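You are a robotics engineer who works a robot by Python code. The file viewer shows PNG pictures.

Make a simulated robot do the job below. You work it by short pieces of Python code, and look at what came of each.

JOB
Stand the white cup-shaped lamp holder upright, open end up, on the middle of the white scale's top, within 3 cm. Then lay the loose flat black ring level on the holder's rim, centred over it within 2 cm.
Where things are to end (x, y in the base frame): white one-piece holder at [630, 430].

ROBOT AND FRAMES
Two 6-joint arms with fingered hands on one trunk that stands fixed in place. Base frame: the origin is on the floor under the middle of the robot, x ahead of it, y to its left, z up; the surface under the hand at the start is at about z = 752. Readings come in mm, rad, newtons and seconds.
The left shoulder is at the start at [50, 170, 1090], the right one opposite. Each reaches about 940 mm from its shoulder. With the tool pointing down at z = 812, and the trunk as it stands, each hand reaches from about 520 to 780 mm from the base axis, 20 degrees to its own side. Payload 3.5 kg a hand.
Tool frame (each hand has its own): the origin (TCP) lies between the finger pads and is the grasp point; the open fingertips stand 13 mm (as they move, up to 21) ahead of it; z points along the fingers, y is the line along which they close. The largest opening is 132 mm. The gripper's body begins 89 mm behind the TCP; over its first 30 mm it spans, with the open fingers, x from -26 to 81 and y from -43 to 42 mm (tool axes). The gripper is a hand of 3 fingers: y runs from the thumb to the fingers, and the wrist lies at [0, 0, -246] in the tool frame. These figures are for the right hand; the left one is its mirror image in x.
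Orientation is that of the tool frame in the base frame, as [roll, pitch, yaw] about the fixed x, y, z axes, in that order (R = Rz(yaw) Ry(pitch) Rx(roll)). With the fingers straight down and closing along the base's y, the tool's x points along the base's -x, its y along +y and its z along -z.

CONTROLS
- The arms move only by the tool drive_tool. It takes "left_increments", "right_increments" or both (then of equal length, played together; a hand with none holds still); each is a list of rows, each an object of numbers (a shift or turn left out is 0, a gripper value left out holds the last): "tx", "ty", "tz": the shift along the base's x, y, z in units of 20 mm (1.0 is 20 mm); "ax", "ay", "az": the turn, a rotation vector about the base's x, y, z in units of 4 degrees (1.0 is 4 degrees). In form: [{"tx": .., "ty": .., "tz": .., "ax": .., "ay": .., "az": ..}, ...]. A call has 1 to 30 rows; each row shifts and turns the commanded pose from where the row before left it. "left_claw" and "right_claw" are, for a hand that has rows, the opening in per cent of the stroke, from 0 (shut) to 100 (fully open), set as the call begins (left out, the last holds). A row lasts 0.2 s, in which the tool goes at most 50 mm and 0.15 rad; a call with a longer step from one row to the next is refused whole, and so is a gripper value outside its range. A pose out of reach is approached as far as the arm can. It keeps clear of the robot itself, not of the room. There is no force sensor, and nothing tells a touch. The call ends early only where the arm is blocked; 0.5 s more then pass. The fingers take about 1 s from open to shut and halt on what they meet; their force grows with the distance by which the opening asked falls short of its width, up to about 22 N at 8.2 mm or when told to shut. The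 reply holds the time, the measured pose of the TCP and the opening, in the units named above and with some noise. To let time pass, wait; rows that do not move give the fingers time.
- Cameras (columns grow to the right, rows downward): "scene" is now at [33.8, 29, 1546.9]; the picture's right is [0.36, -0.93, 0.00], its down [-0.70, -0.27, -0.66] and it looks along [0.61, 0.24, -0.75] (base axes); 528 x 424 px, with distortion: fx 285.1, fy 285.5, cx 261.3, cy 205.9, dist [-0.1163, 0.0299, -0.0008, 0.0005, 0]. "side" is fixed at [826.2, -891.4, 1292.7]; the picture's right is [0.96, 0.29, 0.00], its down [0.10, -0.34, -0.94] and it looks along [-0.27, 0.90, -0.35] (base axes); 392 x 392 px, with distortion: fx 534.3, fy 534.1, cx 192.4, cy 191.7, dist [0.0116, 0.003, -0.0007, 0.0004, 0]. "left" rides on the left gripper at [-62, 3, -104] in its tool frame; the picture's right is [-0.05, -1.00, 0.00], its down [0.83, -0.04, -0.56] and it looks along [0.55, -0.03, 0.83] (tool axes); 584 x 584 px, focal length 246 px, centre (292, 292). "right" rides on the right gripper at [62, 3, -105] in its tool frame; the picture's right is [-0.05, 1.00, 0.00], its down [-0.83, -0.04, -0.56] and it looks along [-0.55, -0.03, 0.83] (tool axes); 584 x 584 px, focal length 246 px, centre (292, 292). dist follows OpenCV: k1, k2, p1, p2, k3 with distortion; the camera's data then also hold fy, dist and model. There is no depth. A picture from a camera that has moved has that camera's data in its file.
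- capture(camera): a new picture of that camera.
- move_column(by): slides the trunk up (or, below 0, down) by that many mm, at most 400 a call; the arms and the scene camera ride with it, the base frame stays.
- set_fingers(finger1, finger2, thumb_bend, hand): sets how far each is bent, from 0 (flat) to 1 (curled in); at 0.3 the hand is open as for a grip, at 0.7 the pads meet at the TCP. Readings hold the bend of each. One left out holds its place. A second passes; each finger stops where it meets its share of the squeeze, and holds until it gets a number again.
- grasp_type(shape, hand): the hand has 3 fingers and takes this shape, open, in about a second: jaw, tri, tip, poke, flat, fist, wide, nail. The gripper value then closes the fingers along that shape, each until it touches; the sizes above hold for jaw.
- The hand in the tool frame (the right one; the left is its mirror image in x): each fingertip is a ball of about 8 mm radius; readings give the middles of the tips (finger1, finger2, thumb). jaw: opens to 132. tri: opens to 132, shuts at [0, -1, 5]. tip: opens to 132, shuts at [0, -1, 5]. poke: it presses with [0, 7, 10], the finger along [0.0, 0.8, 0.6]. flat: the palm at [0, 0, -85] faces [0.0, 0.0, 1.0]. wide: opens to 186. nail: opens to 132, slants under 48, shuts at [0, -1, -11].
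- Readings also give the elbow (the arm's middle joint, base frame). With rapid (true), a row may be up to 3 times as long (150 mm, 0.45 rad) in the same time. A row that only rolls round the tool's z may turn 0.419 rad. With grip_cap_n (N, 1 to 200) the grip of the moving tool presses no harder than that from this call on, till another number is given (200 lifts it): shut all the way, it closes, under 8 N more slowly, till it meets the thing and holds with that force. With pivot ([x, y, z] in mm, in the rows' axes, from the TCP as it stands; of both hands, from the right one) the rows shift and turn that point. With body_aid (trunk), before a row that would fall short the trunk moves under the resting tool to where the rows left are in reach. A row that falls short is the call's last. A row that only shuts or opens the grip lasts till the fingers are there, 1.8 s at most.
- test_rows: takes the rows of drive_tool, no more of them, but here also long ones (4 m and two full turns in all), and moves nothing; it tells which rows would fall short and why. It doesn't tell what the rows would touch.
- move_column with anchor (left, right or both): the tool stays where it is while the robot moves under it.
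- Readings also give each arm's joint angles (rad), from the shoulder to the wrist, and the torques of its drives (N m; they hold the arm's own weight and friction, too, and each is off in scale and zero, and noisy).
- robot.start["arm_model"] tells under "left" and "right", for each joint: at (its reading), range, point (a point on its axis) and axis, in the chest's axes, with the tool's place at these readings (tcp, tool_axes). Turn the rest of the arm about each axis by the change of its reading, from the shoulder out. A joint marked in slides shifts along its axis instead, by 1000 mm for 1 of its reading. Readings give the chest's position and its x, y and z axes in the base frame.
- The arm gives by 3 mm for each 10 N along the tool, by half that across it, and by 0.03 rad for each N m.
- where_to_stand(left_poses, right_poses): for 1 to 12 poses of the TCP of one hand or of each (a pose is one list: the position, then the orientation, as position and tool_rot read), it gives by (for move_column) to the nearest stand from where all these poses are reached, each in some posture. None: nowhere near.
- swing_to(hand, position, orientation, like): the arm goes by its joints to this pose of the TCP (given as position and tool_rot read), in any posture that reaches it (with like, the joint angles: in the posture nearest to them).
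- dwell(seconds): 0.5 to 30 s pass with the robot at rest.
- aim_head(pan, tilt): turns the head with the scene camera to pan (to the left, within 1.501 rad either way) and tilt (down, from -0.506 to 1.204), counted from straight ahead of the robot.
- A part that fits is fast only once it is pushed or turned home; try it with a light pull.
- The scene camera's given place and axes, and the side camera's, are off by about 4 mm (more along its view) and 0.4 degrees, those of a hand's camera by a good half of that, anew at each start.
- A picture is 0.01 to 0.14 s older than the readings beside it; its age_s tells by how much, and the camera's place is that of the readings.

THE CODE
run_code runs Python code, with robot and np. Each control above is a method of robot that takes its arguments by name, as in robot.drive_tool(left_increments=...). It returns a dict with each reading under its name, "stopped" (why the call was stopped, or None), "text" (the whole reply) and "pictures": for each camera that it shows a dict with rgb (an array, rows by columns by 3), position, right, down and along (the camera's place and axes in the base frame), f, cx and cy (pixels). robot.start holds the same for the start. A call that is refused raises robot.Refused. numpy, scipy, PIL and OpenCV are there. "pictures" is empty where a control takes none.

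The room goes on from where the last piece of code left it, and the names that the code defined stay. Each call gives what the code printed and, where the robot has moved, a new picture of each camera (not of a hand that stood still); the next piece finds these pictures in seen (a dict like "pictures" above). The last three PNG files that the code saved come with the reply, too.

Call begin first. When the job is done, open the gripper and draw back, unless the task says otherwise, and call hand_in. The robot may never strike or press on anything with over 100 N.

Request:
begin()

```text
The code runs in /workdir/runs/start0.
t: 0.0
left_position: [579.7, 329.5, 1054.7]
left_tool_rot: [-3.141, 0.002, 3.141]
left_gripper_width: 131.9
left_shape: jaw
left_bend: [0.3, 0.3, 0.3]
left_fingertips: [[-11.9, 73.9, 4.1], [12.6, 73.5, 4.9], [-0.1, -75.0, 3.4]]
left_joint angles: [0.293, 1.937, 0.0, 0.171, 0.0, -1.936, 1.279]
left_joint torques: [-0.54, 13.57, -0.08, 8.27, -0.08, -0.11, -0.03]
left_elbow: [490.1, 299.9, 1265.3]
right_position: [657.9, -122.8, 998.3]
right_tool_rot: [-3.141, 0.0, -3.142]
right_gripper_width: 132.1
right_shape: jaw
right_bend: [0.3, 0.3, 0.3]
right_fingertips: [[11.9, 74.2, 5.4], [-11.7, 74.1, 5.5], [0.7, -75.1, 4.0]]
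right_joint angles: [-0.077, 1.82, 0.0, 0.209, 0.0, -1.82, -1.494]
right_joint torques: [-0.65, 13.91, -0.07, 5.57, -0.07, -0.2, -0.02]
right_elbow: [558.7, -127.2, 1218.6]
trunk travel left (down, up): [-575.0, 135.0]
chest position: [-0.5, 1.2, 1089.4]
chest axes: [[1.0, -0.0002, -0.0003], [0.0002, 1.0, -0.0002], [0.0003, 0.0002, 1.0]]
head pan, tilt: [0.374, 0.853]
at 0 s; pictures: scene, right, left, side
```

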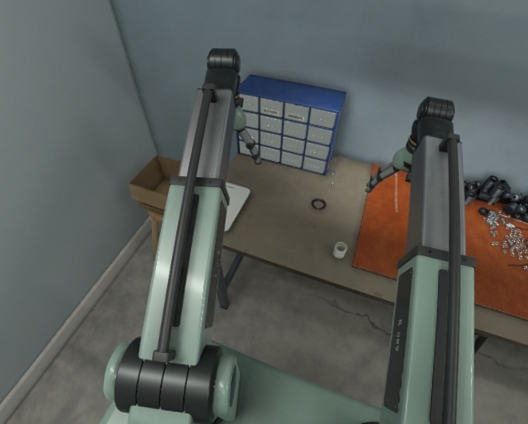

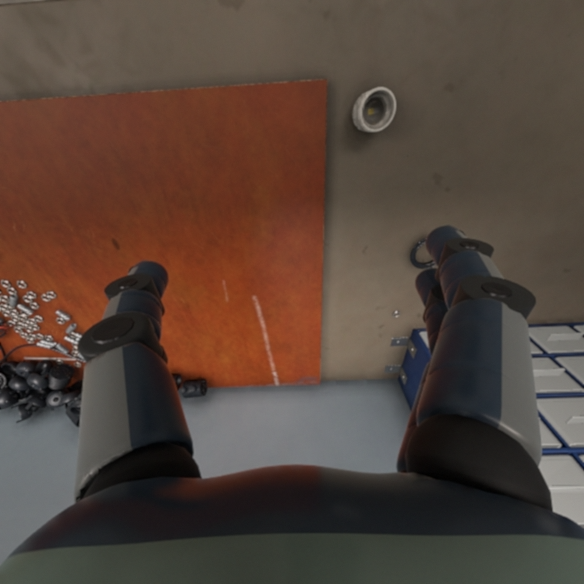

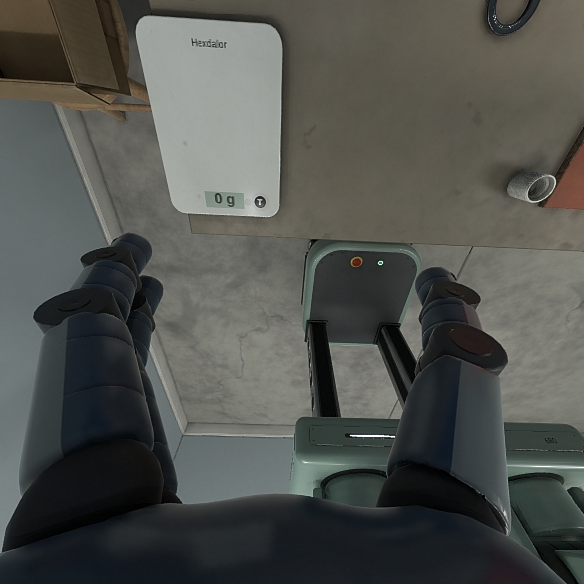

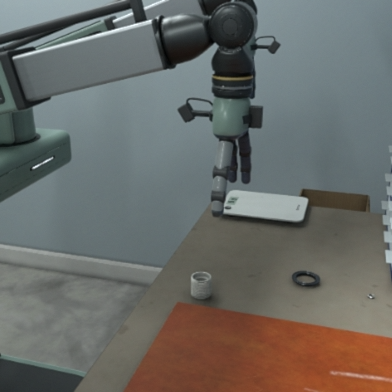

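```python
import numpy as np, cv2
from PIL import Image
S=robot.start
print(S.keys())
for k,p in S['pictures'].items():
    print(k,{a:(b if a!='rgb' else b.shape) for a,b in p.items()})
print(S['arm_model'])
def ray(p,u,v):
    f=p['f'];fy=p.get('fy',f)
    if 'dist' in p and p['dist'] is not None:
        K=np.array([[f,0,p['cx']],[0,fy,p['cy']],[0,0,1]])
        x,y=cv2.undistortPoints(np.array([[[u,v]]],float),K,np.array(p['dist'],float))[0,0]
    else:
        x=(u-p['cx'])/f;y=(v-p['cy'])/fy
    d=x*np.array(p['right'])+y*np.array(p['down'])+np.array(p['along'])
    return np.array(p['position'],float),d/np.linalg.norm(d)
def onz(p,u,v,z):
    o,d=ray(p,u,v);return o+d*(z-o[2])/d[2]
def proj(p,X):
    X=np.atleast_2d(X).astype(float)-np.array(p['position'])
    c=np.stack([X@np.array(p['right']),X@np.array(p['down']),X@np.array(p['along'])],1)
    f=p['f'];fy=p.get('fy',f)
    K=np.array([[f,0,p['cx']],[0,fy,p['cy']],[0,0,1]])
    d=np.array(p['dist'],float) if p.get('dist') is not None else np.zeros(5)
    return cv2.projectPoints(c,np.zeros(3),np.zeros(3),K,d)[0][:,0]
def tri(*obs):
    A=np.zeros((3,3));b=np.zeros(3)
    R=[ray(*o) for o in obs]
    for o,d in R:
        M=np.eye(3)-np.outer(d,d);A+=M;b+=M@o
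    X=np.linalg.solve(A,b)
    return X,[np.linalg.norm(np.cross(X-o,d)) for o,d in R]
def crop(p,box,s,name):
    im=Image.fromarray(np.asarray(p['rgb']).astype(np.uint8)).crop(box)
    im=im.resize((im.width*s,im.height*s),Image.BICUBIC);im.save(name)
P=S['pictures']
crop(P['right'],(330,65,420,155),8,'a.png')
crop(P['left'],(470,0,584,230),5,'b.png')
crop(P['side'],(170,170,392,320),5,'c.png')
```

```text
dict_keys(['stopped', 'text', 't', 'left_position', 'left_tool_rot', 'left_gripper_width', 'left_shape', 'left_bend', 'left_fingertips', 'left_joint angles', 'left_joint torques', 'left_elbow', 'right_position', 'right_tool_rot', 'right_gripper_width', 'right_shape', 'right_bend', 'right_fingertips', 'right_joint angles', 'right_joint torques', 'right_elbow', 'trunk travel left (down, up)', 'chest position', 'chest axes', 'head pan, tilt', 'pictures', 'arm_model'])
scene {'position': array([  33.8,   29. , 1546.9]), 'right': array([ 3.640e-01, -9.314e-01,  1.000e-04]), 'down': array([-0.702 , -0.2744, -0.6571]), 'along': array([ 0.6121,  0.2391, -0.7538]), 'f': 285.1, 'cx': 261.3, 'cy': 205.9, 'fy': 285.5, 'dist': array([-0.1163,  0.0299, -0.0008,  0.0005,  0.    ]), 'model': 'radial', 'age_s': 0.031, 'rgb': (424, 528, 3)}
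right {'position': array([ 597.6, -119.9, 1102.5]), 'right': array([5.180e-02, 9.986e-01, 1.000e-04]), 'down': array([ 0.8306, -0.0431,  0.5552]), 'along': array([ 0.5545, -0.0286, -0.8318]), 'f': 246.1, 'cx': 292.0, 'cy': 292.0, 'age_s': 0.041, 'rgb': (584, 584, 3)}
left {'position': array([ 642. ,  331.8, 1158.3]), 'right': array([ 0.0517, -0.9986,  0.0012]), 'down': array([-0.8315, -0.0425,  0.5539]), 'along': array([-0.5531, -0.0296, -0.8326]), 'f': 246.1, 'cx': 292.0, 'cy': 292.0, 'age_s': 0.04, 'rgb': (584, 584, 3)}
side {'position': array([ 826.2, -891.4, 1292.7]), 'right': array([0.958 , 0.2867, 0.    ]), 'down': array([ 0.1008, -0.3368, -0.9362]), 'along': array([-0.2684,  0.8969, -0.3516]), 'f': 534.3, 'cx': 192.4, 'cy': 191.7, 'fy': 534.1, 'dist': array([ 0.0116,  0.003 , -0.0007,  0.0004,  0.    ]), 'model': 'radial', 'age_s': 0.059, 'rgb': (392, 392, 3)}
{'left': {'at': [0.29322, 1.93697, 0.0, 0.17122, 0.0007, -1.93557, 1.27863], 'range': [[-1.8675, 1.8675], [0.66323, 2.40855], [0.0, 0.0], [0.0, 0.27925], [-2.86234, 2.86234], [-2.00713, 2.00713], [-3.00197, 3.00197]], 'point': [[49.7, 169.8, -129.2], [49.7, 169.7, 0.8], [317.8, 250.7, 108.2], [488.8, 302.2, 176.8], [488.8, 302.2, 176.8], [578.1, 329.2, 212.6], [578.3, 329.2, 147.6]], 'axis': [[-0.0003, -0.0002, 1.0], [0.289, -0.9573, -0.0002], [0.0, 0.0, 0.0], [0.8938, 0.2698, 0.3583], [-0.8938, -0.2698, -0.3583], [0.2888, -0.9574, 0.0005], [-0.0017, 0.0, 1.0]], 'slides': [False, False, False, True, False, False, False], 'tcp': [578.6, 329.2, -33.8], 'tool_axes': [[-1.0, -0.0008, -0.0017], [-0.0008, 1.0, 0.0], [0.0017, 0.0, -1.0]]}, 'right': {'at': [-0.07697, 1.81968, 0.0, 0.20892, -0.00017, -1.81968, -1.49365], 'range': [[-1.8675, 1.8675], [0.66323, 2.40855], [0.0, 0.0], [0.0, 0.27925], [-2.86234, 2.86234],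 [-2.00713, 2.00713], [-3.00197, 3.00197]], 'point': [[49.7, -170.2, -129.3], [49.7, -170.3, 0.7], [339.6, -147.9, 74.7], [560.8, -130.9, 131.1], [560.8, -130.9, 131.1], [657.5, -123.4, 155.8], [657.5, -123.4, 90.8]], 'axis': [[0.0003, 0.0002, -1.0], [0.0769, -0.997, -0.0002], [0.0, 0.0, 0.0], [0.9662, 0.0745, 0.2466], [0.9662, 0.0745, 0.2466], [0.0769, -0.997, -0.0001], [0.0003, 0.0002, -1.0]], 'slides': [False, False, False, True, False, False, False], 'tcp': [657.5, -123.4, -90.5], 'tool_axes': [[-1.0, 0.0002, -0.0003], [0.0002, 1.0, 0.0002], [0.0003, 0.0002, -1.0]]}}
at 0 s; pictures: a.png, b.png, c.png
```

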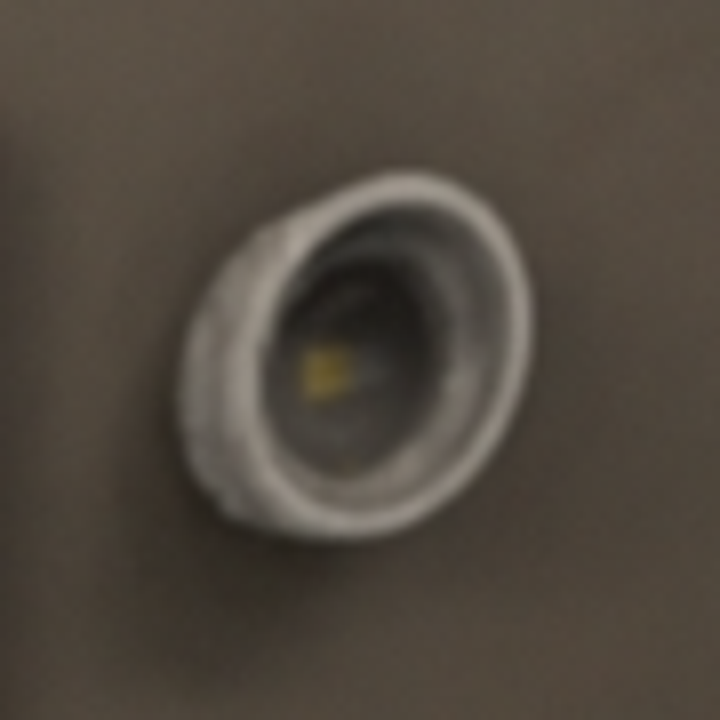

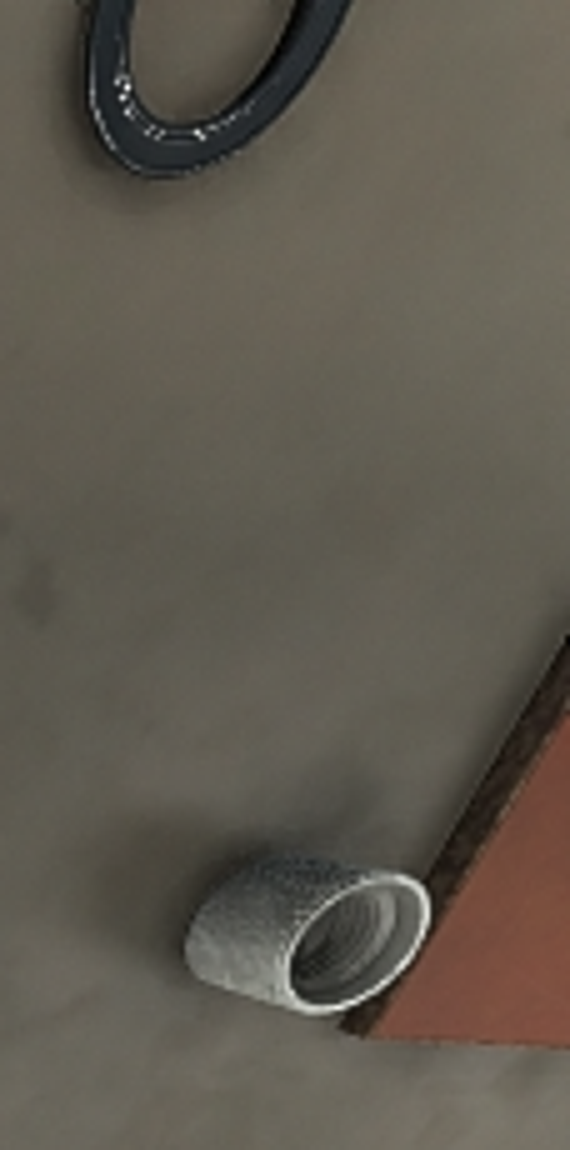

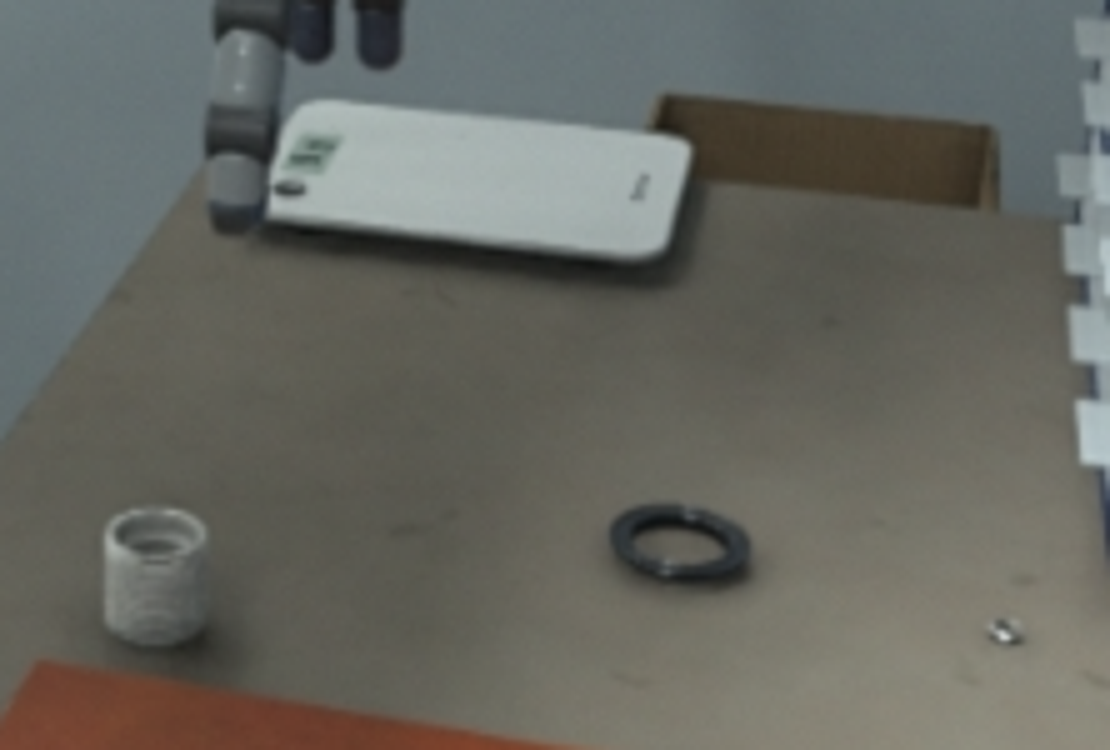

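```python
rimR=(330+385/8,65+355/8); rimL=(470+360/5,942/5); rimS=(170+156/5,170+533/5)
print(tri((P['right'],*rimR),(P['left'],*rimL),(P['side'],*rimS)))
print(tri((P['right'],*rimR),(P['left'],*rimL)))
print(tri((P['scene'],318.5,204),(P['side'],170+680/5,170+540/5)))
print(onz(P['scene'],318.5,204,757),onz(P['side'],170+680/5,170+540/5,757))
print('btn',tri((P['left'],260.5,202),(P['side'],170+289/5,170+188/5)))
print('text',tri((P['left'],209,44),(P['side'],170+640/5,170+187/5)))
print('mat corner',tri((P['left'],470+365/5,1038/5),(P['side'],170+38/5,170+660/5),(P['right'],326,80)))
for uv in [(137,15),(282,24),(279,217),(173,212)]: print(onz(P['left'],*uv,770))
for uv in [(105,535),(208,535)]: print(onz(P['side'],170+uv[0]/5,170+uv[1]/5,793))
for uv in [(610,540),(752,545),(638,545),(727,548)]: print(onz(P['side'],170+uv[0]/5,170+uv[1]/5,757))
crop(P['scene'],(200,60,400,280),4,'a.png')
```

```text
(array([587.06365005, -29.56304229, 783.90314735]), [np.float64(0.6688400053378671), np.float64(1.9764981555447498), np.float64(1.3243425008193999)])
(array([587.67820003, -29.51102093, 783.42305887]), [np.float64(1.3037582261038967), np.float64(1.3037582261041467)])
(array([772.44641701,  86.53762133, 747.01873637]), [np.float64(1.6365033425264714), np.float64(1.6365033425264317)])
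[761.20769966  85.11450752 757.        ] [774.39569648  71.12062751 757.        ]
btn (array([543.98825428, 375.3256243 , 762.03370025]), [np.float64(0.1646274975126824), np.float64(0.16462749751287753)])
text (array([718.85382279, 431.89419715, 760.88655295]), [np.float64(0.47016083293126615), np.float64(0.4701608329314577)])
mat corner (array([555.84350352, -80.10787728, 752.33539101]), [np.float64(0.9202470742715653), np.float64(1.3379241196183818), np.float64(0.886282491509699)])
[735.35390931 504.30097875 770.        ]
[736.7311732  347.28478951 770.        ]
[524.73922924 345.79793518 770.        ]
[524.04169648 510.79844974 770.        ]
[572.10374263 -51.4402965  793.        ]
[608.92657035 -40.40698666 793.        ]
[747.70822764  63.09790621 757.        ]
[802.11732742  75.33520241 757.        ]
[758.81889003  62.31343091 757.        ]
[792.81347317  70.07585849 757.        ]
at 0 s; pictures: a.png
```

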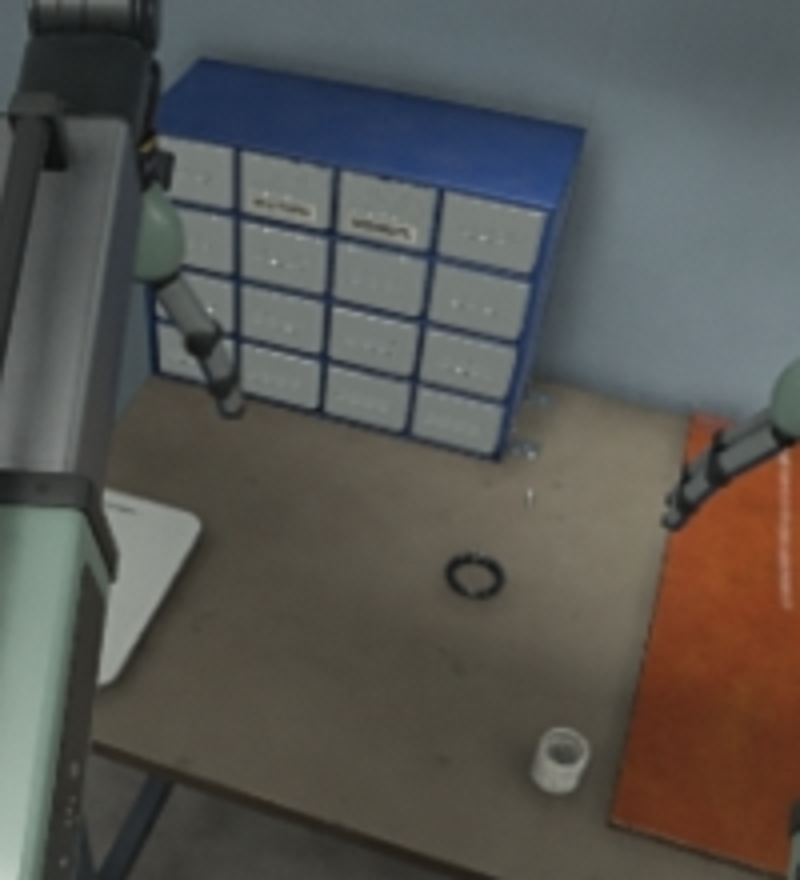

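```python
from scipy.spatial.transform import Rotation as Rot
last=dict(S)
def upd(r):
    global last
    last=r
    if r.get('stopped'): print('STOPPED',r['stopped'])
    return r
def pose(h,r=None):
    r=r or last
    return np.array(r[h+'_position'],float),Rot.from_euler('xyz',r[h+'_tool_rot'])
def show(h='left'):
    print({k:last[k] for k in last if k.startswith(h) and 'torq' not in k}, last['t'])
R0=Rot.from_matrix(np.diag([-1.,1,-1]))
def ori(yaw=0,tilt=0):
    # tilt>0: fingers point forward (+x before yaw)
    return Rot.from_euler('z',yaw,degrees=True)*Rot.from_euler('y',-tilt,degrees=True)*R0
def mkrows(dp,dr,step=25,astep=5,n=None):
    dp=np.array(dp,float);dr=np.degrees(np.array(dr,float))
    n=n or max(1,int(np.ceil(max(np.linalg.norm(dp)/step,np.linalg.norm(dr)/astep))))
    return [dict(tx=dp[0]/20/n,ty=dp[1]/20/n,tz=dp[2]/20/n,ax=dr[0]/4/n,ay=dr[1]/4/n,az=dr[2]/4/n) for _ in range(n)]
def rows_to(h,p,R=None,**k):
    p0,Rc=pose(h)
    dr=np.zeros(3) if R is None else (R*Rc.inv()).as_rotvec()
    return mkrows(np.array(p,float)-p0,dr,**k)
def drive(h,rows,claw=None,**k):
    for i in range(0,len(rows),30):
        a={h+'_increments':rows[i:i+30]}
        if claw is not None:a[h+'_claw']=claw
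        r=upd(robot.drive_tool(**a,**k))
        if r.get('stopped'):break
    return r
def goto(h,p,R=None,claw=None,**k):
    return drive(h,rows_to(h,p,R,**k),claw)
def shift(h,d,claw=None,**k):
    return drive(h,mkrows(d,[0,0,0],**k),claw)
def cap(c):
    r=robot.capture(camera=c);return r['pictures'][c]
print(onz(P['scene'],324.5,175,744),onz(P['scene'],238,154,744))
r=goto('right',[560,-400,1020],R0)
show('right')
print(robot.test_rows(left_increments=rows_to('left',[620,90,950],ori(0,20)))['text'])
```

```text
[939.74687791 100.9785789  744.        ] [933.62726598 492.19402034 744.        ]
{'right_position': [560.6, -399.7, 1019.2], 'right_tool_rot': [-3.141, 0.0, -3.142], 'right_gripper_width': 132.1, 'right_shape': 'jaw', 'right_bend': [0.3, 0.3, 0.3], 'right_fingertips': [[11.9, 74.2, 5.4], [-11.7, 74.1, 5.5], [0.7, -75.1, 4.0]], 'right_joint angles': [0.424, 1.878, 0.0, 0.168, 0.0, -1.878, -1.995], 'right_elbow': [472.0, -360.4, 1239.3], "right joints allow a turn about the tool's z of": [4.887, -0.873]} 3.6
every row is in reach
left fingertips at the last pose, as now bent (base frame): [[631.0, 164.0, 950.0], [609.0, 164.0, 942.0], [620.0, 15.0, 947.0]]
at 4 s; pictures: scene, right, side
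```

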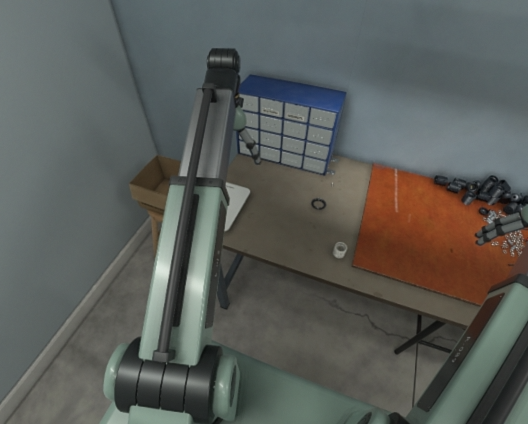

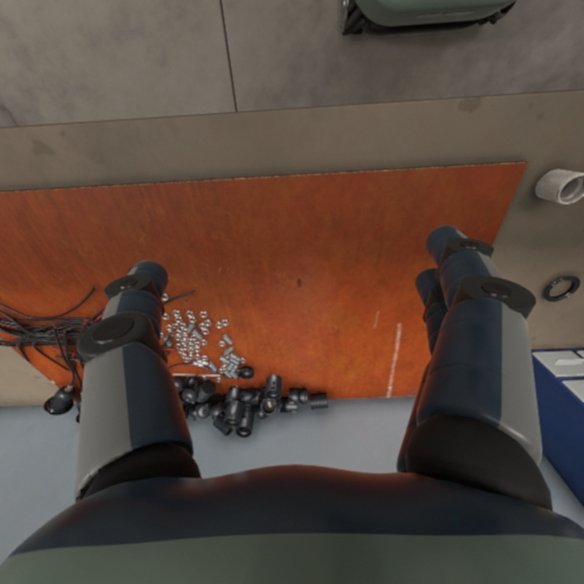

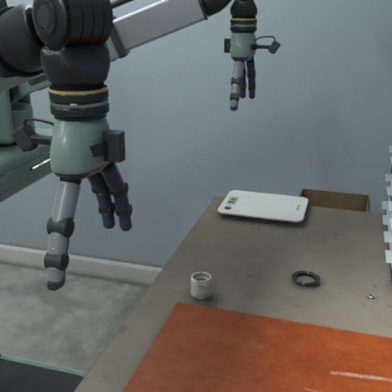

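```python
print(robot.test_rows(left_increments=rows_to('left',[750,90,900],ori(0,15)))['text'])
r=goto('left',[750,90,900],ori(0,15))
show()
A1=cap('left')
Image.fromarray(A1['rgb']).save('a.png')
```

```text
every row is in reach
left fingertips at the last pose, as now bent (base frame): [[762.0, 164.0, 898.0], [739.0, 164.0, 892.0], [751.0, 15.0, 896.0]]
{'left_position': [749.7, 89.4, 900.3], 'left_tool_rot': [3.139, 0.257, -3.138], 'left_gripper_width': 131.9, 'left_shape': 'jaw', 'left_bend': [0.3, 0.3, 0.3], 'left_fingertips': [[-11.9, 73.9, 4.1], [12.6, 73.5, 4.9], [-0.1, -75.0, 3.4]], 'left_joint angles': [-0.126, 1.648, 0.0, 0.223, -0.037, -1.393, 1.702], 'left_elbow': [588.3, 101.2, 1131.6], "left joints allow a turn about the tool's z of": [4.712, -1.222]} 7.7
at 8 s; pictures: scene, left, side, a.png
```

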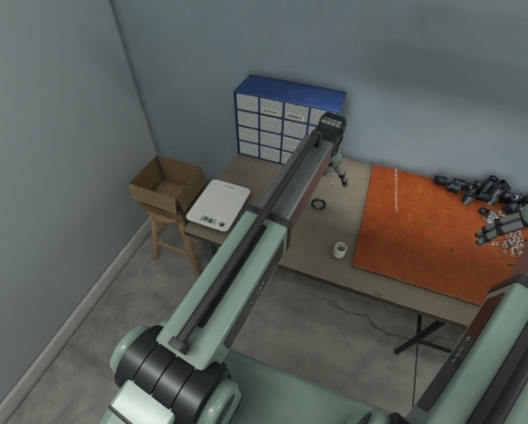

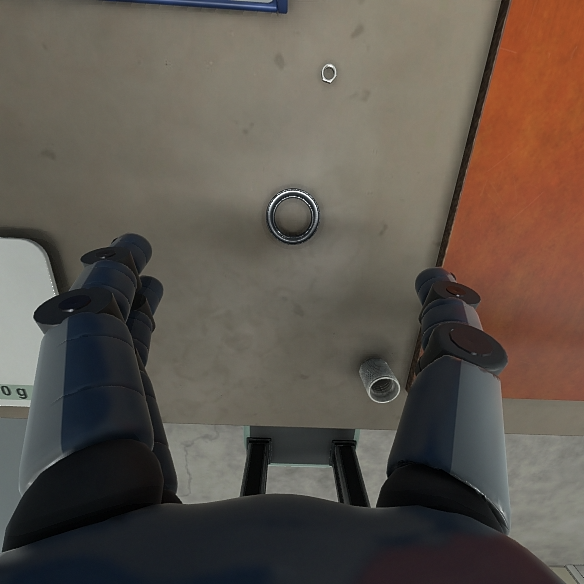

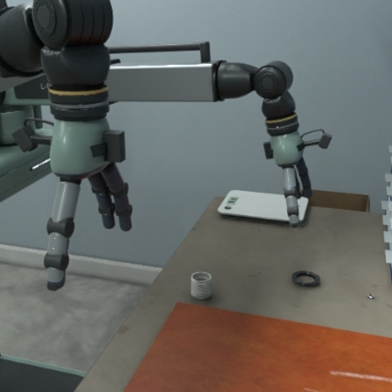

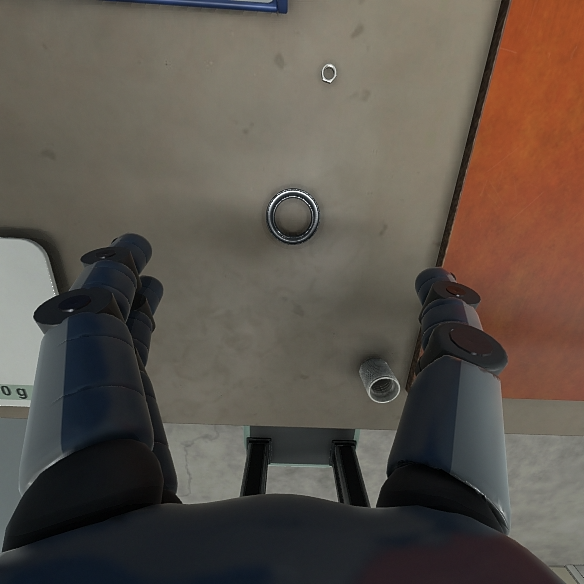

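```python
print(onz(A1,293,216,750))
r=goto('left',[765,85,810],ori(0,15))
show()
A2=cap('left')
print(onz(A2,293,216,750))
uv=proj(A2,[772,84,750])[0].astype(int)
crop(A2,(uv[0]-60,uv[1]-60,uv[0]+60,uv[1]+60),7,'a.png');print(uv)
r=goto('left',[700,85,810],ori(0,15))
A3=cap('left')
uv=proj(A3,[772,84,750])[0].astype(int)
crop(A3,(uv[0]-60,uv[1]-60,uv[0]+60,uv[1]+60),7,'b.png');print(uv)
```

```text
[775.06202291  88.75403338 750.        ]
{'left_position': [765.9, 85.9, 808.3], 'left_tool_rot': [-3.14, 0.266, 3.135], 'left_gripper_width': 131.9, 'left_shape': 'jaw', 'left_bend': [0.3, 0.3, 0.3], 'left_fingertips': [[-11.9, 73.9, 4.1], [12.6, 73.5, 4.9], [-0.1, -75.0, 3.4]], 'left_joint angles': [-0.127, 1.506, 0.0, 0.236, -0.033, -1.241, 1.698], 'left_elbow': [602.1, 98.3, 1054.4], "left joints allow a turn about the tool's z of": [4.712, -1.222]} 9.0
[792.90894374  85.76953016 750.        ]
[294 246]
[296 142]
at 10 s; pictures: scene, left, side, a.png, b.png
```

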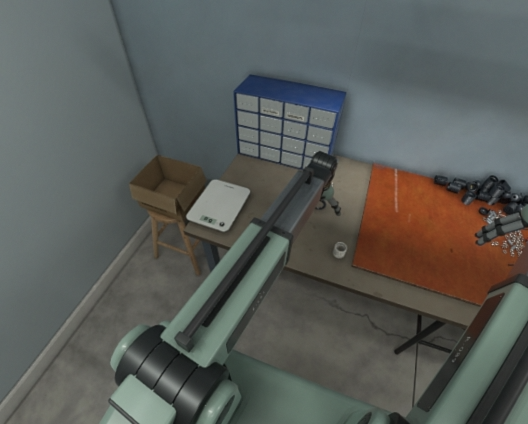

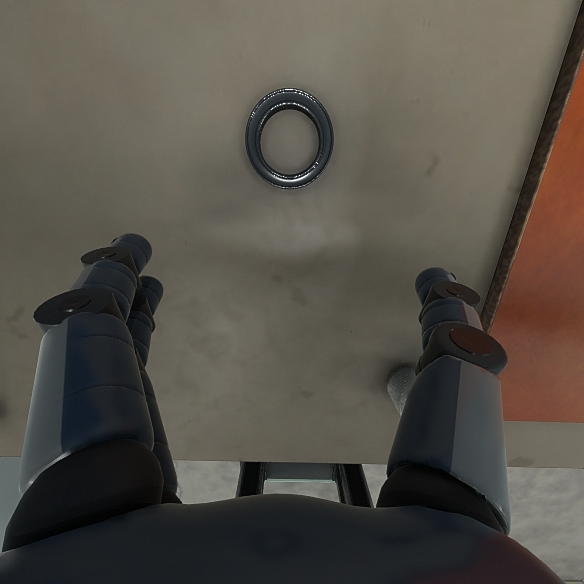

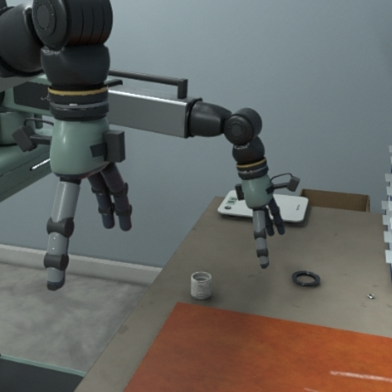

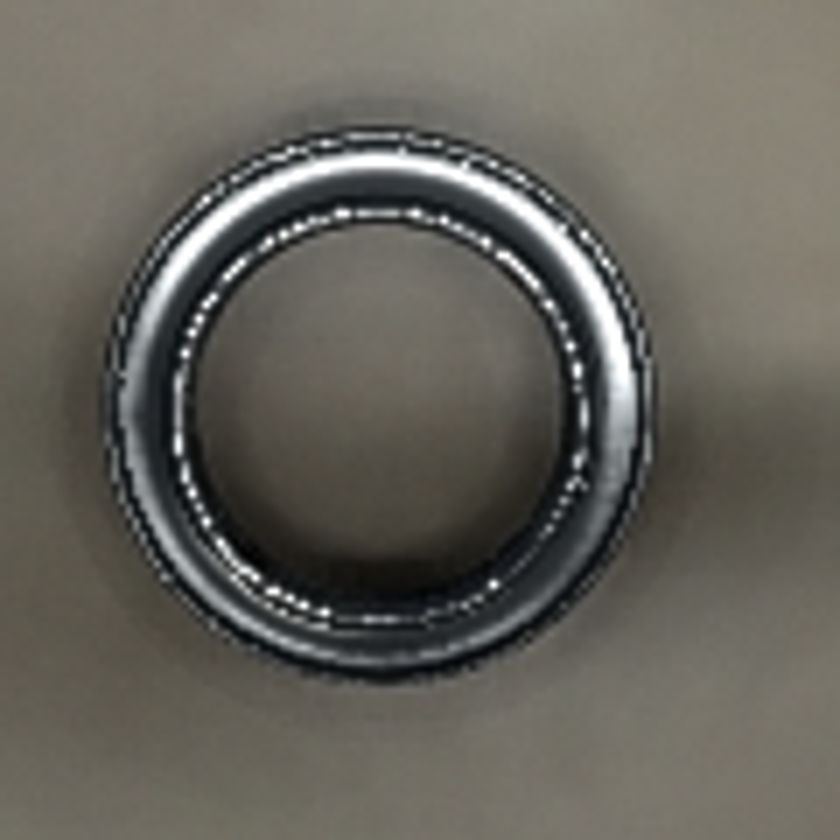

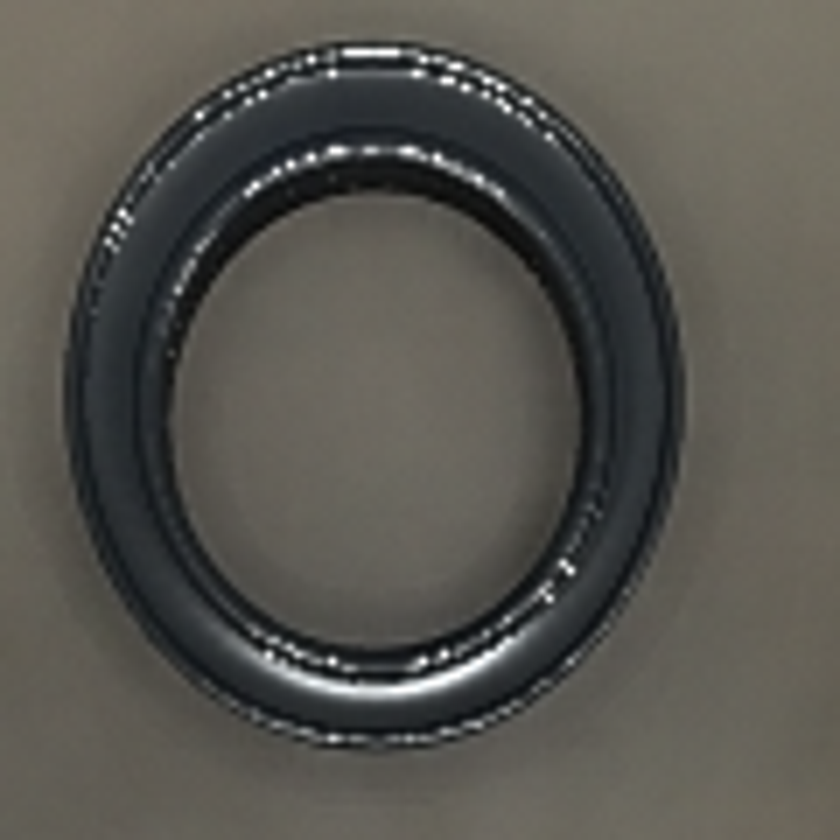

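```python
def rect(p,c,z,half=40,s=10):
    n=int(2*half*s)
    g=(np.arange(n)+.5)/s-half
    XX,YY=np.meshgrid(g,g,indexing='ij')  # rows: -x down ; cols: -y right
    X=np.stack([c[0]-XX.ravel(),c[1]-YY.ravel(),np.full(n*n,z)],1)
    Xc=X-np.array(p['position'])
    zc=Xc@np.array(p['along'])
    u=(p['cx']+p['f']*(Xc@np.array(p['right']))/zc).reshape(n,n).astype(np.float32)
    v=(p['cy']+p['f']*(Xc@np.array(p['down']))/zc).reshape(n,n).astype(np.float32)
    return cv2.remap(np.asarray(p['rgb']),u,v,cv2.INTER_CUBIC)
def px(box0,s,u,v): return (box0[0]+u/s-.5,box0[1]+v/s-.5)
b2=(234,186);b3=(236,82)
o2=[px(b2,7,*q) for q in [(105,405),(657,405),(381,125),(381,686)]]
o3=[px(b3,7,*q) for q in [(63,395),(686,395),(375,38),(378,752)]]
i2=[px(b2,7,*q) for q in [(197,400),(566,400),(381,222),(381,565)]]
i3=[px(b3,7,*q) for q in [(176,420),(578,420),(376,196),(378,650)]]
for z in (745,750,755):
  for p,o in ((A2,o2),(A3,o3),(A2,i2),(A3,i3)):
    W=np.array([onz(p,*q,z) for q in o]);print(z,W.mean(0).round(1),(W[0,1]-W[1,1]).round(1),(W[2,0]-W[3,0]).round(1))
r=goto('left',[680,60,880],ori(0,10))
r=goto('left',[590,-30,860],ori(0,0))
show()
B1=cap('left')
uv=proj(B1,[587,-30,775])[0].astype(int)
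crop(B1,(uv[0]-60,uv[1]-60,uv[0]+60,uv[1]+60),7,'a.png');print(uv)
r=goto('left',[530,-30,850],ori(0,0))
B2=cap('left')
uv=proj(B2,[587,-30,775])[0].astype(int)
crop(B2,(uv[0]-60,uv[1]-60,uv[0]+60,uv[1]+60),7,'b.png');print(uv)
```

```text
745 [772.9  88.4 745. ] 57.2 57.7
745 [774.5  88.4 745. ] 57.6 57.7
745 [774.2  88.5 745. ] 38.2 35.1
745 [772.8  88.2 745. ] 37.3 37.0
750 [773.6  88.4 750. ] 55.7 56.1
750 [773.3  88.4 750. ] 56.1 56.2
750 [774.9  88.5 750. ] 37.2 34.1
750 [771.7  88.2 750. ] 36.3 36.0
755 [774.2  88.5 755. ] 54.1 54.5
755 [772.2  88.4 755. ] 54.5 54.6
755 [775.5  88.5 755. ] 36.1 33.1
755 [770.6  88.2 755. ] 35.3 35.0
{'left_position': [590.6, -29.3, 860.0], 'left_tool_rot': [3.14, 0.001, -3.14], 'left_gripper_width': 131.9, 'left_shape': 'jaw', 'left_bend': [0.3, 0.3, 0.3], 'left_fingertips': [[-11.9, 73.9, 4.1], [12.6, 73.5, 4.9], [-0.1, -75.0, 3.4]], 'left_joint angles': [-0.354, 1.599, 0.0, 0.155, -0.002, -1.6, 1.929], 'left_elbow': [495.9, 5.6, 1103.5], "left joints allow a turn about the tool's z of": [4.887, -1.047]} 13.0
[293 228]
[297 140]
at 14 s; pictures: scene, left, side, a.png, b.png
```

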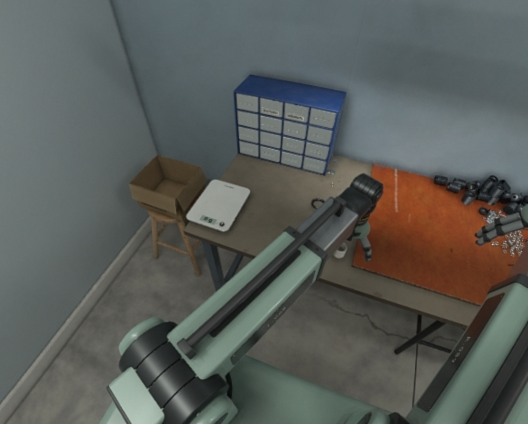

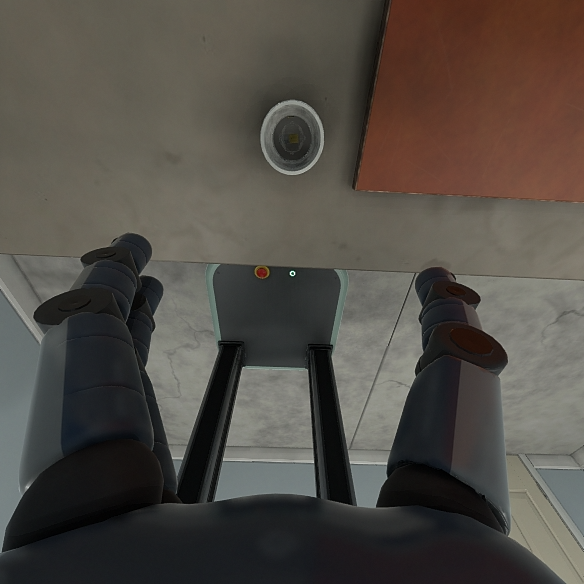

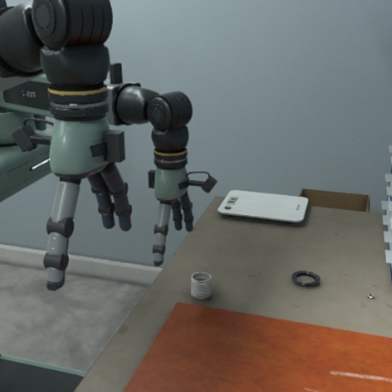

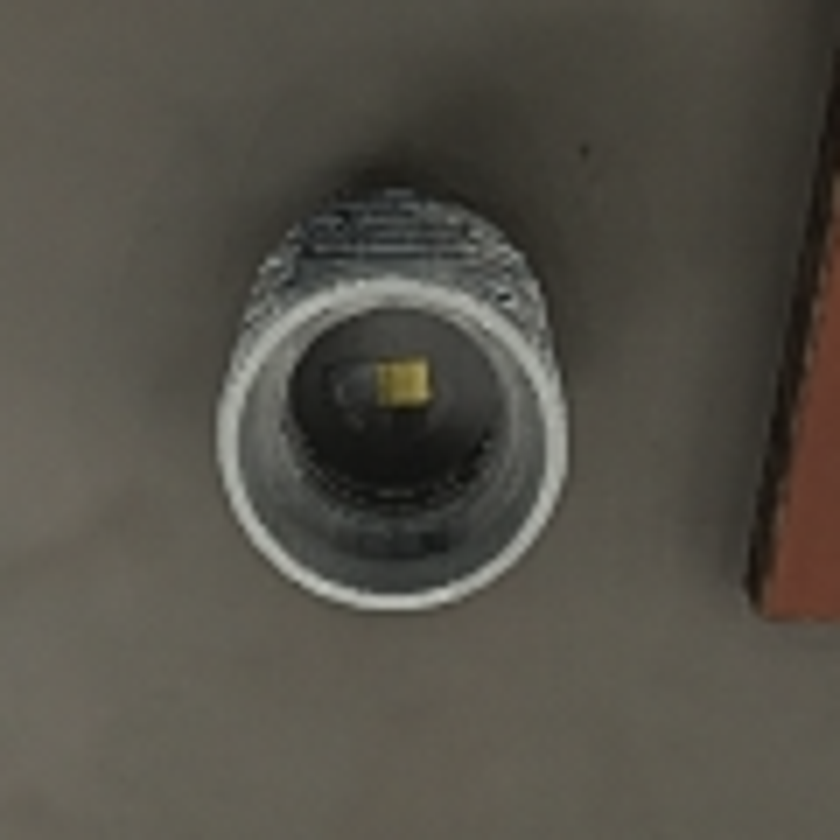

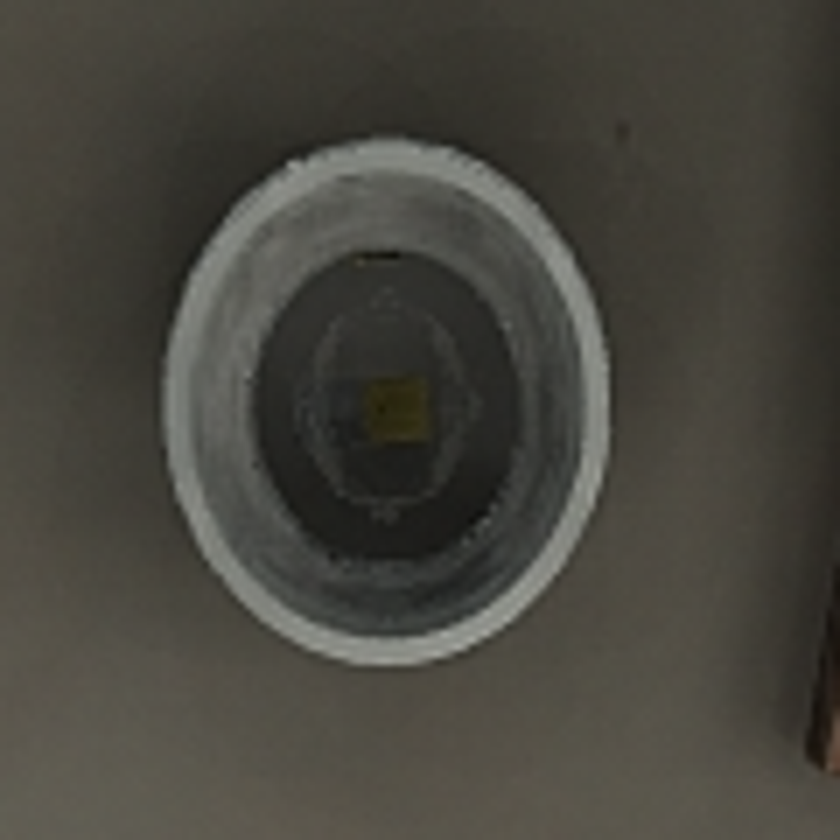

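```python
c1=(233,168);c2=(237,80)
o1=[px(c1,7,*q) for q in [(216,440),(570,440),(393,277),(393,612)]]
o2_=[px(c2,7,*q) for q in [(163,400),(611,400),(387,138),(387,668)]]
for z in (778,782,786,790):
  for p,o in ((B1,o1),(B2,o2_)):
    W=np.array([onz(p,*q,z) for q in o]);print(z,W.mean(0).round(1),(W[0,1]-W[1,1]).round(1),(W[2,0]-W[3,0]).round(1))
print('speck',tri((B1,*px(c1,7,585,150)),(B2,*px(c2,7,623,130))))
print('base front',[onz(B1,*px(c1,7,395,188),z) for z in (740,744,748)])
# circle fitting by edges
def fit_rim(p,c,z,rad,half=32,sign=1,w=3):
    s=10
    im=rect(p,c,z,half,s).astype(float).mean(2)
    im=cv2.GaussianBlur(im,(0,0),2)
    pts=[]
    from scipy.ndimage import map_coordinates
    for a in np.linspace(0,2*np.pi,72,endpoint=False):
        rr=np.arange(rad-w,rad+w,.05)
        val=map_coordinates(im,[(half-rr*np.cos(a))*s-.5,(half-rr*np.sin(a))*s-.5],order=1)
        g=-sign*np.gradient(val);k=np.argmax(g)
        pts.append([c[0]+rr[k]*np.cos(a),c[1]+rr[k]*np.sin(a)])
    pts=np.array(pts)
    from scipy.optimize import least_squares
    f=lambda q:np.hypot(*(pts-q[:2]).T)-q[2]
    q=least_squares(f,[c[0],c[1],rad],loss='cauchy',f_scale=.2).x
    return q.round(2),np.median(abs(f(q))).round(2)
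for z in (780,784,788):
    print(z,[fit_rim(p,[587,-27],z,19.5) for p in (B1,B2)])
```

```text
778 [585.3 -26.4 778. ] 39.3 38.6
778 [588.2 -26.5 778. ] 39.1 39.4
782 [586.8 -26.4 782. ] 38.5 37.8
782 [588.3 -26.5 782. ] 38.2 38.5
786 [588.2 -26.3 786. ] 37.6 36.9
786 [588.5 -26.5 786. ] 37.4 37.6
790 [589.7 -26.3 790. ] 36.8 36.1
790 [588.6 -26.5 790. ] 36.5 36.8
speck (array([611.44065365, -47.70516688, 746.384016  ]), [np.float64(0.2090414138609722), np.float64(0.2090414138609968)])
base front [array([604.51654136, -25.18955711, 740.        ]), array([605.38309112, -25.196893  , 744.        ]), array([606.24964087, -25.20422888, 748.        ])]
780 [(array([585.35, -26.36,  18.96]), np.float64(0.11)), (array([587.55, -26.6 ,  19.35]), np.float64(0.05))]
784 [(array([586.87, -26.33,  18.59]), np.float64(0.11)), (array([587.68, -26.59,  18.92]), np.float64(0.05))]
788 [(array([588.34, -26.34,  18.15]), np.float64(0.1)), (array([587.81, -26.6 ,  18.47]), np.float64(0.05))]
at 14 s; pictures: none, as the robot has not moved
```

```python
r=goto('left',[588,-26.5,840],ori(0,0),claw=30)
r=drive('left',[{}]*3)
show()
r=drive('left',[{}]*3,claw=50)
show()
```

```text
{'left_position': [588.0, -26.3, 838.8], 'left_tool_rot': [-3.141, 0.001, -3.14], 'left_gripper_width': 38.3, 'left_shape': 'jaw', 'left_bend': [0.6, 0.6, 0.58], 'left_fingertips': [[-12.7, 25.3, 5.3], [12.3, 24.3, 5.2], [-0.1, -28.0, 2.5]], 'left_joint angles': [-0.351, 1.564, 0.0, 0.152, 0.0, -1.566, 1.925], 'left_elbow': [494.2, 9.5, 1089.8], "left joints allow a turn about the tool's z of": [4.887, -1.047]} 16.1
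{'left_position': [588.0, -26.3, 838.8], 'left_tool_rot': [-3.141, 0.001, -3.14], 'left_gripper_width': 65.8, 'left_shape': 'jaw', 'left_bend': [0.5, 0.5, 0.5], 'left_fingertips': [[-12.7, 41.2, 4.7], [11.9, 41.5, 4.9], [-0.8, -41.9, 4.9]], 'left_joint angles': [-0.351, 1.564, 0.0, 0.152, 0.0, -1.566, 1.925], 'left_elbow': [494.2, 9.5, 1089.8], "left joints allow a turn about the tool's z of": [4.887, -1.047]} 17.3
at 17 s; pictures: scene, left, side
```

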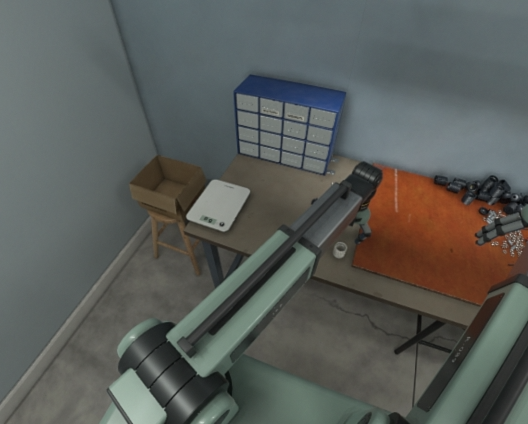

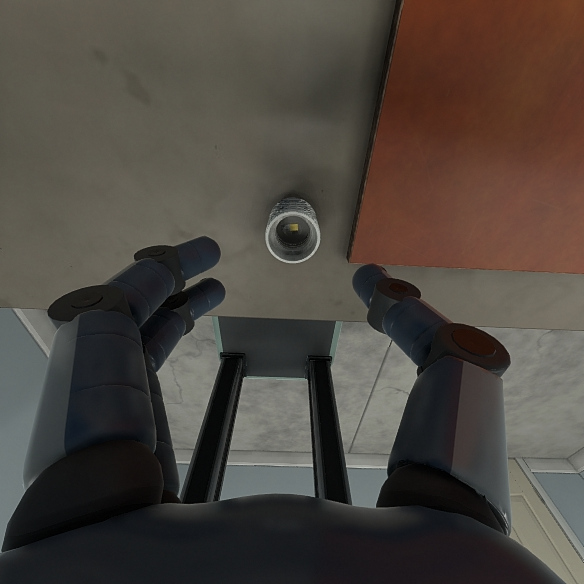

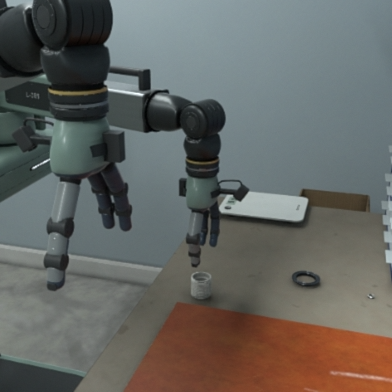

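```python
B3=cap('left')
for z in (782,785,788): print(z,fit_rim(B3,[587.5,-26.5],z,19))
r=goto('left',[588,-26.5,775],ori(0,0),step=12)
show()
B4=cap('left')
for z in (782,785,788): print(z,fit_rim(B4,[587.5,-26.5],z,19))
crop(B4,(180,200,420,400),4,'a.png')
crop(cap('side'),(160,230,250,320),8,'b.png')
```

```text
782 (array([585.61, -26.5 ,  18.73]), np.float64(0.11))
785 (array([586.8 , -26.44,  18.39]), np.float64(0.12))
788 (array([587.95, -26.37,  18.  ]), np.float64(0.09))
{'left_position': [587.1, -26.5, 776.8], 'left_tool_rot': [-3.139, -0.009, 3.137], 'left_gripper_width': 65.8, 'left_shape': 'jaw', 'left_bend': [0.5, 0.5, 0.5], 'left_fingertips': [[-12.7, 41.2, 4.7], [11.9, 41.5, 4.9], [-0.8, -41.9, 4.9]], 'left_joint angles': [-0.349, 1.454, 0.0, 0.157, 0.005, -1.461, 1.913], 'left_elbow': [495.0, 8.1, 1035.7], "left joints allow a turn about the tool's z of": [4.887, -1.047]} 19.0
782 (array([587.43, -25.28,  19.3 ]), np.float64(1.1))
785 (array([589.83, -26.59,  19.72]), np.float64(0.84))
788 (array([587.99, -25.82,  19.5 ]), np.float64(1.67))
at 19 s; pictures: scene, left, side, a.png, b.png
```

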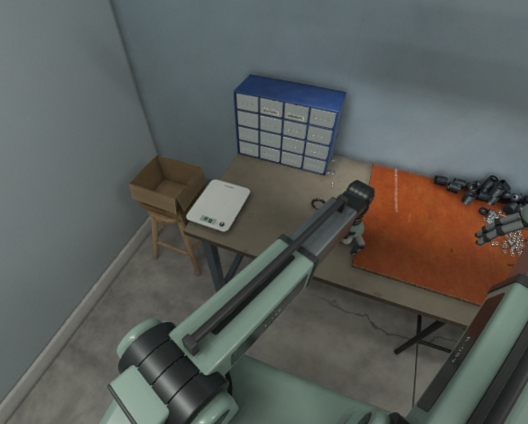

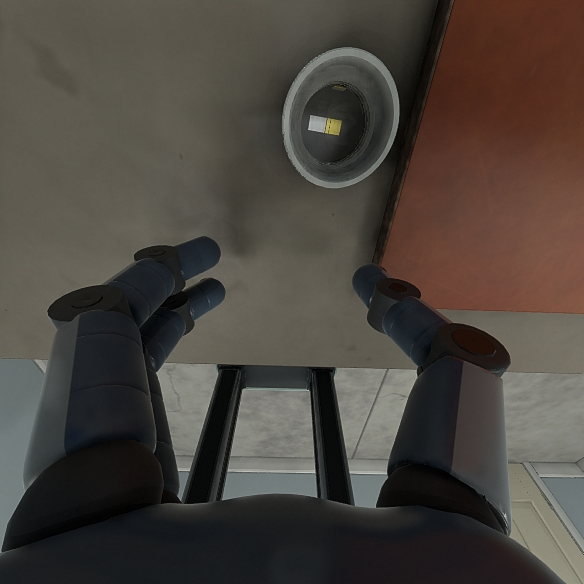

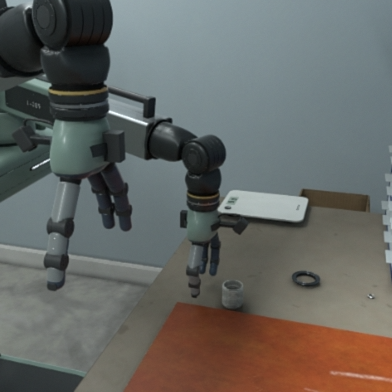

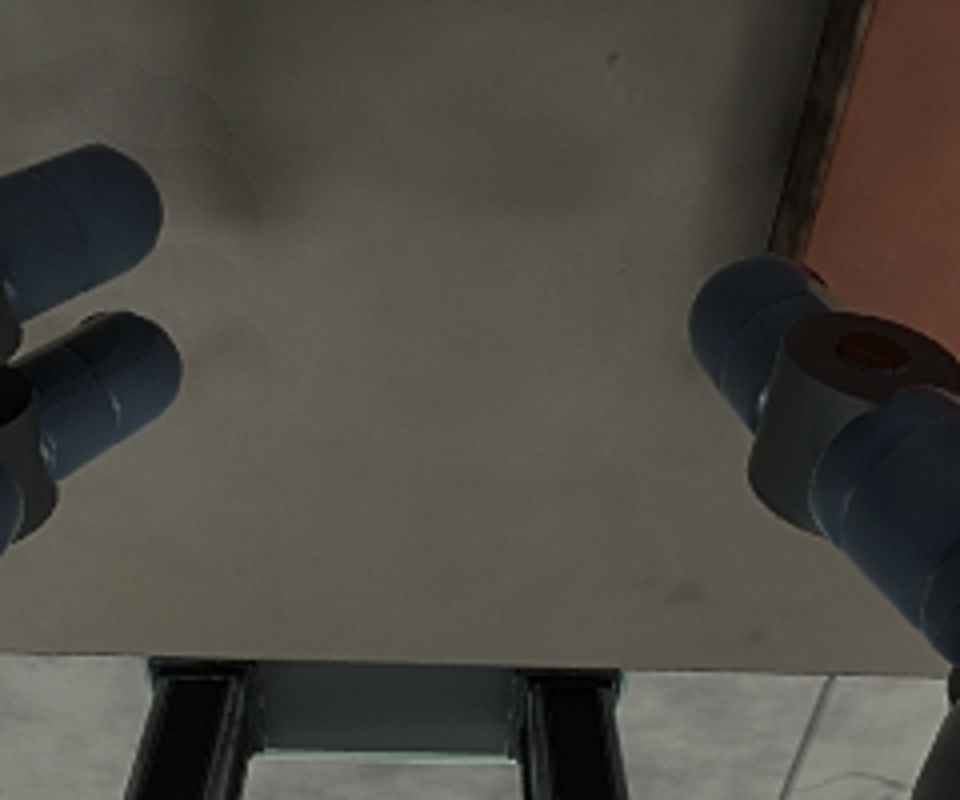

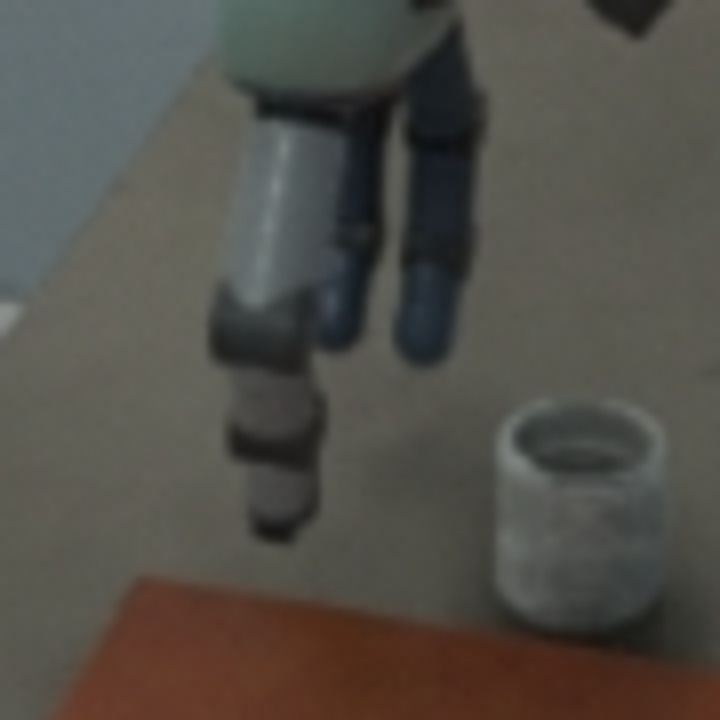

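```python
c=onz(B4,341,117,785);print(c, fit_rim(B4,c[:2],785,19))
r=goto('left',[600,-30,845],ori(0,0),step=15)
B5=cap('left')
print(fit_rim(B5,c[:2],785,19))
r=upd(robot.dwell(seconds=1.5))
B6=cap('left')
for z in (782,785,788): print(z,fit_rim(B4,c[:2],z,19),fit_rim(B6,c[:2],z,19))
Image.fromarray(rect(B6,c,752,60,7)).save('a.png')
```

```text
[653.28902337 -38.6954053  785.        ] (array([650.9 , -38.55,  18.33]), np.float64(0.04))
(array([650.37, -40.01,  18.55]), np.float64(0.09))
782 (array([650.87, -39.03,  18.9 ]), np.float64(0.06)) (array([650.23, -40.24,  18.86]), np.float64(0.14))
785 (array([650.9 , -38.55,  18.33]), np.float64(0.04)) (array([650.27, -40.12,  18.56]), np.float64(0.08))
788 (array([650.96, -38.08,  17.78]), np.float64(0.05)) (array([650.48, -39.89,  18.21]), np.float64(0.08))
at 22 s; pictures: scene, left, side, a.png
```

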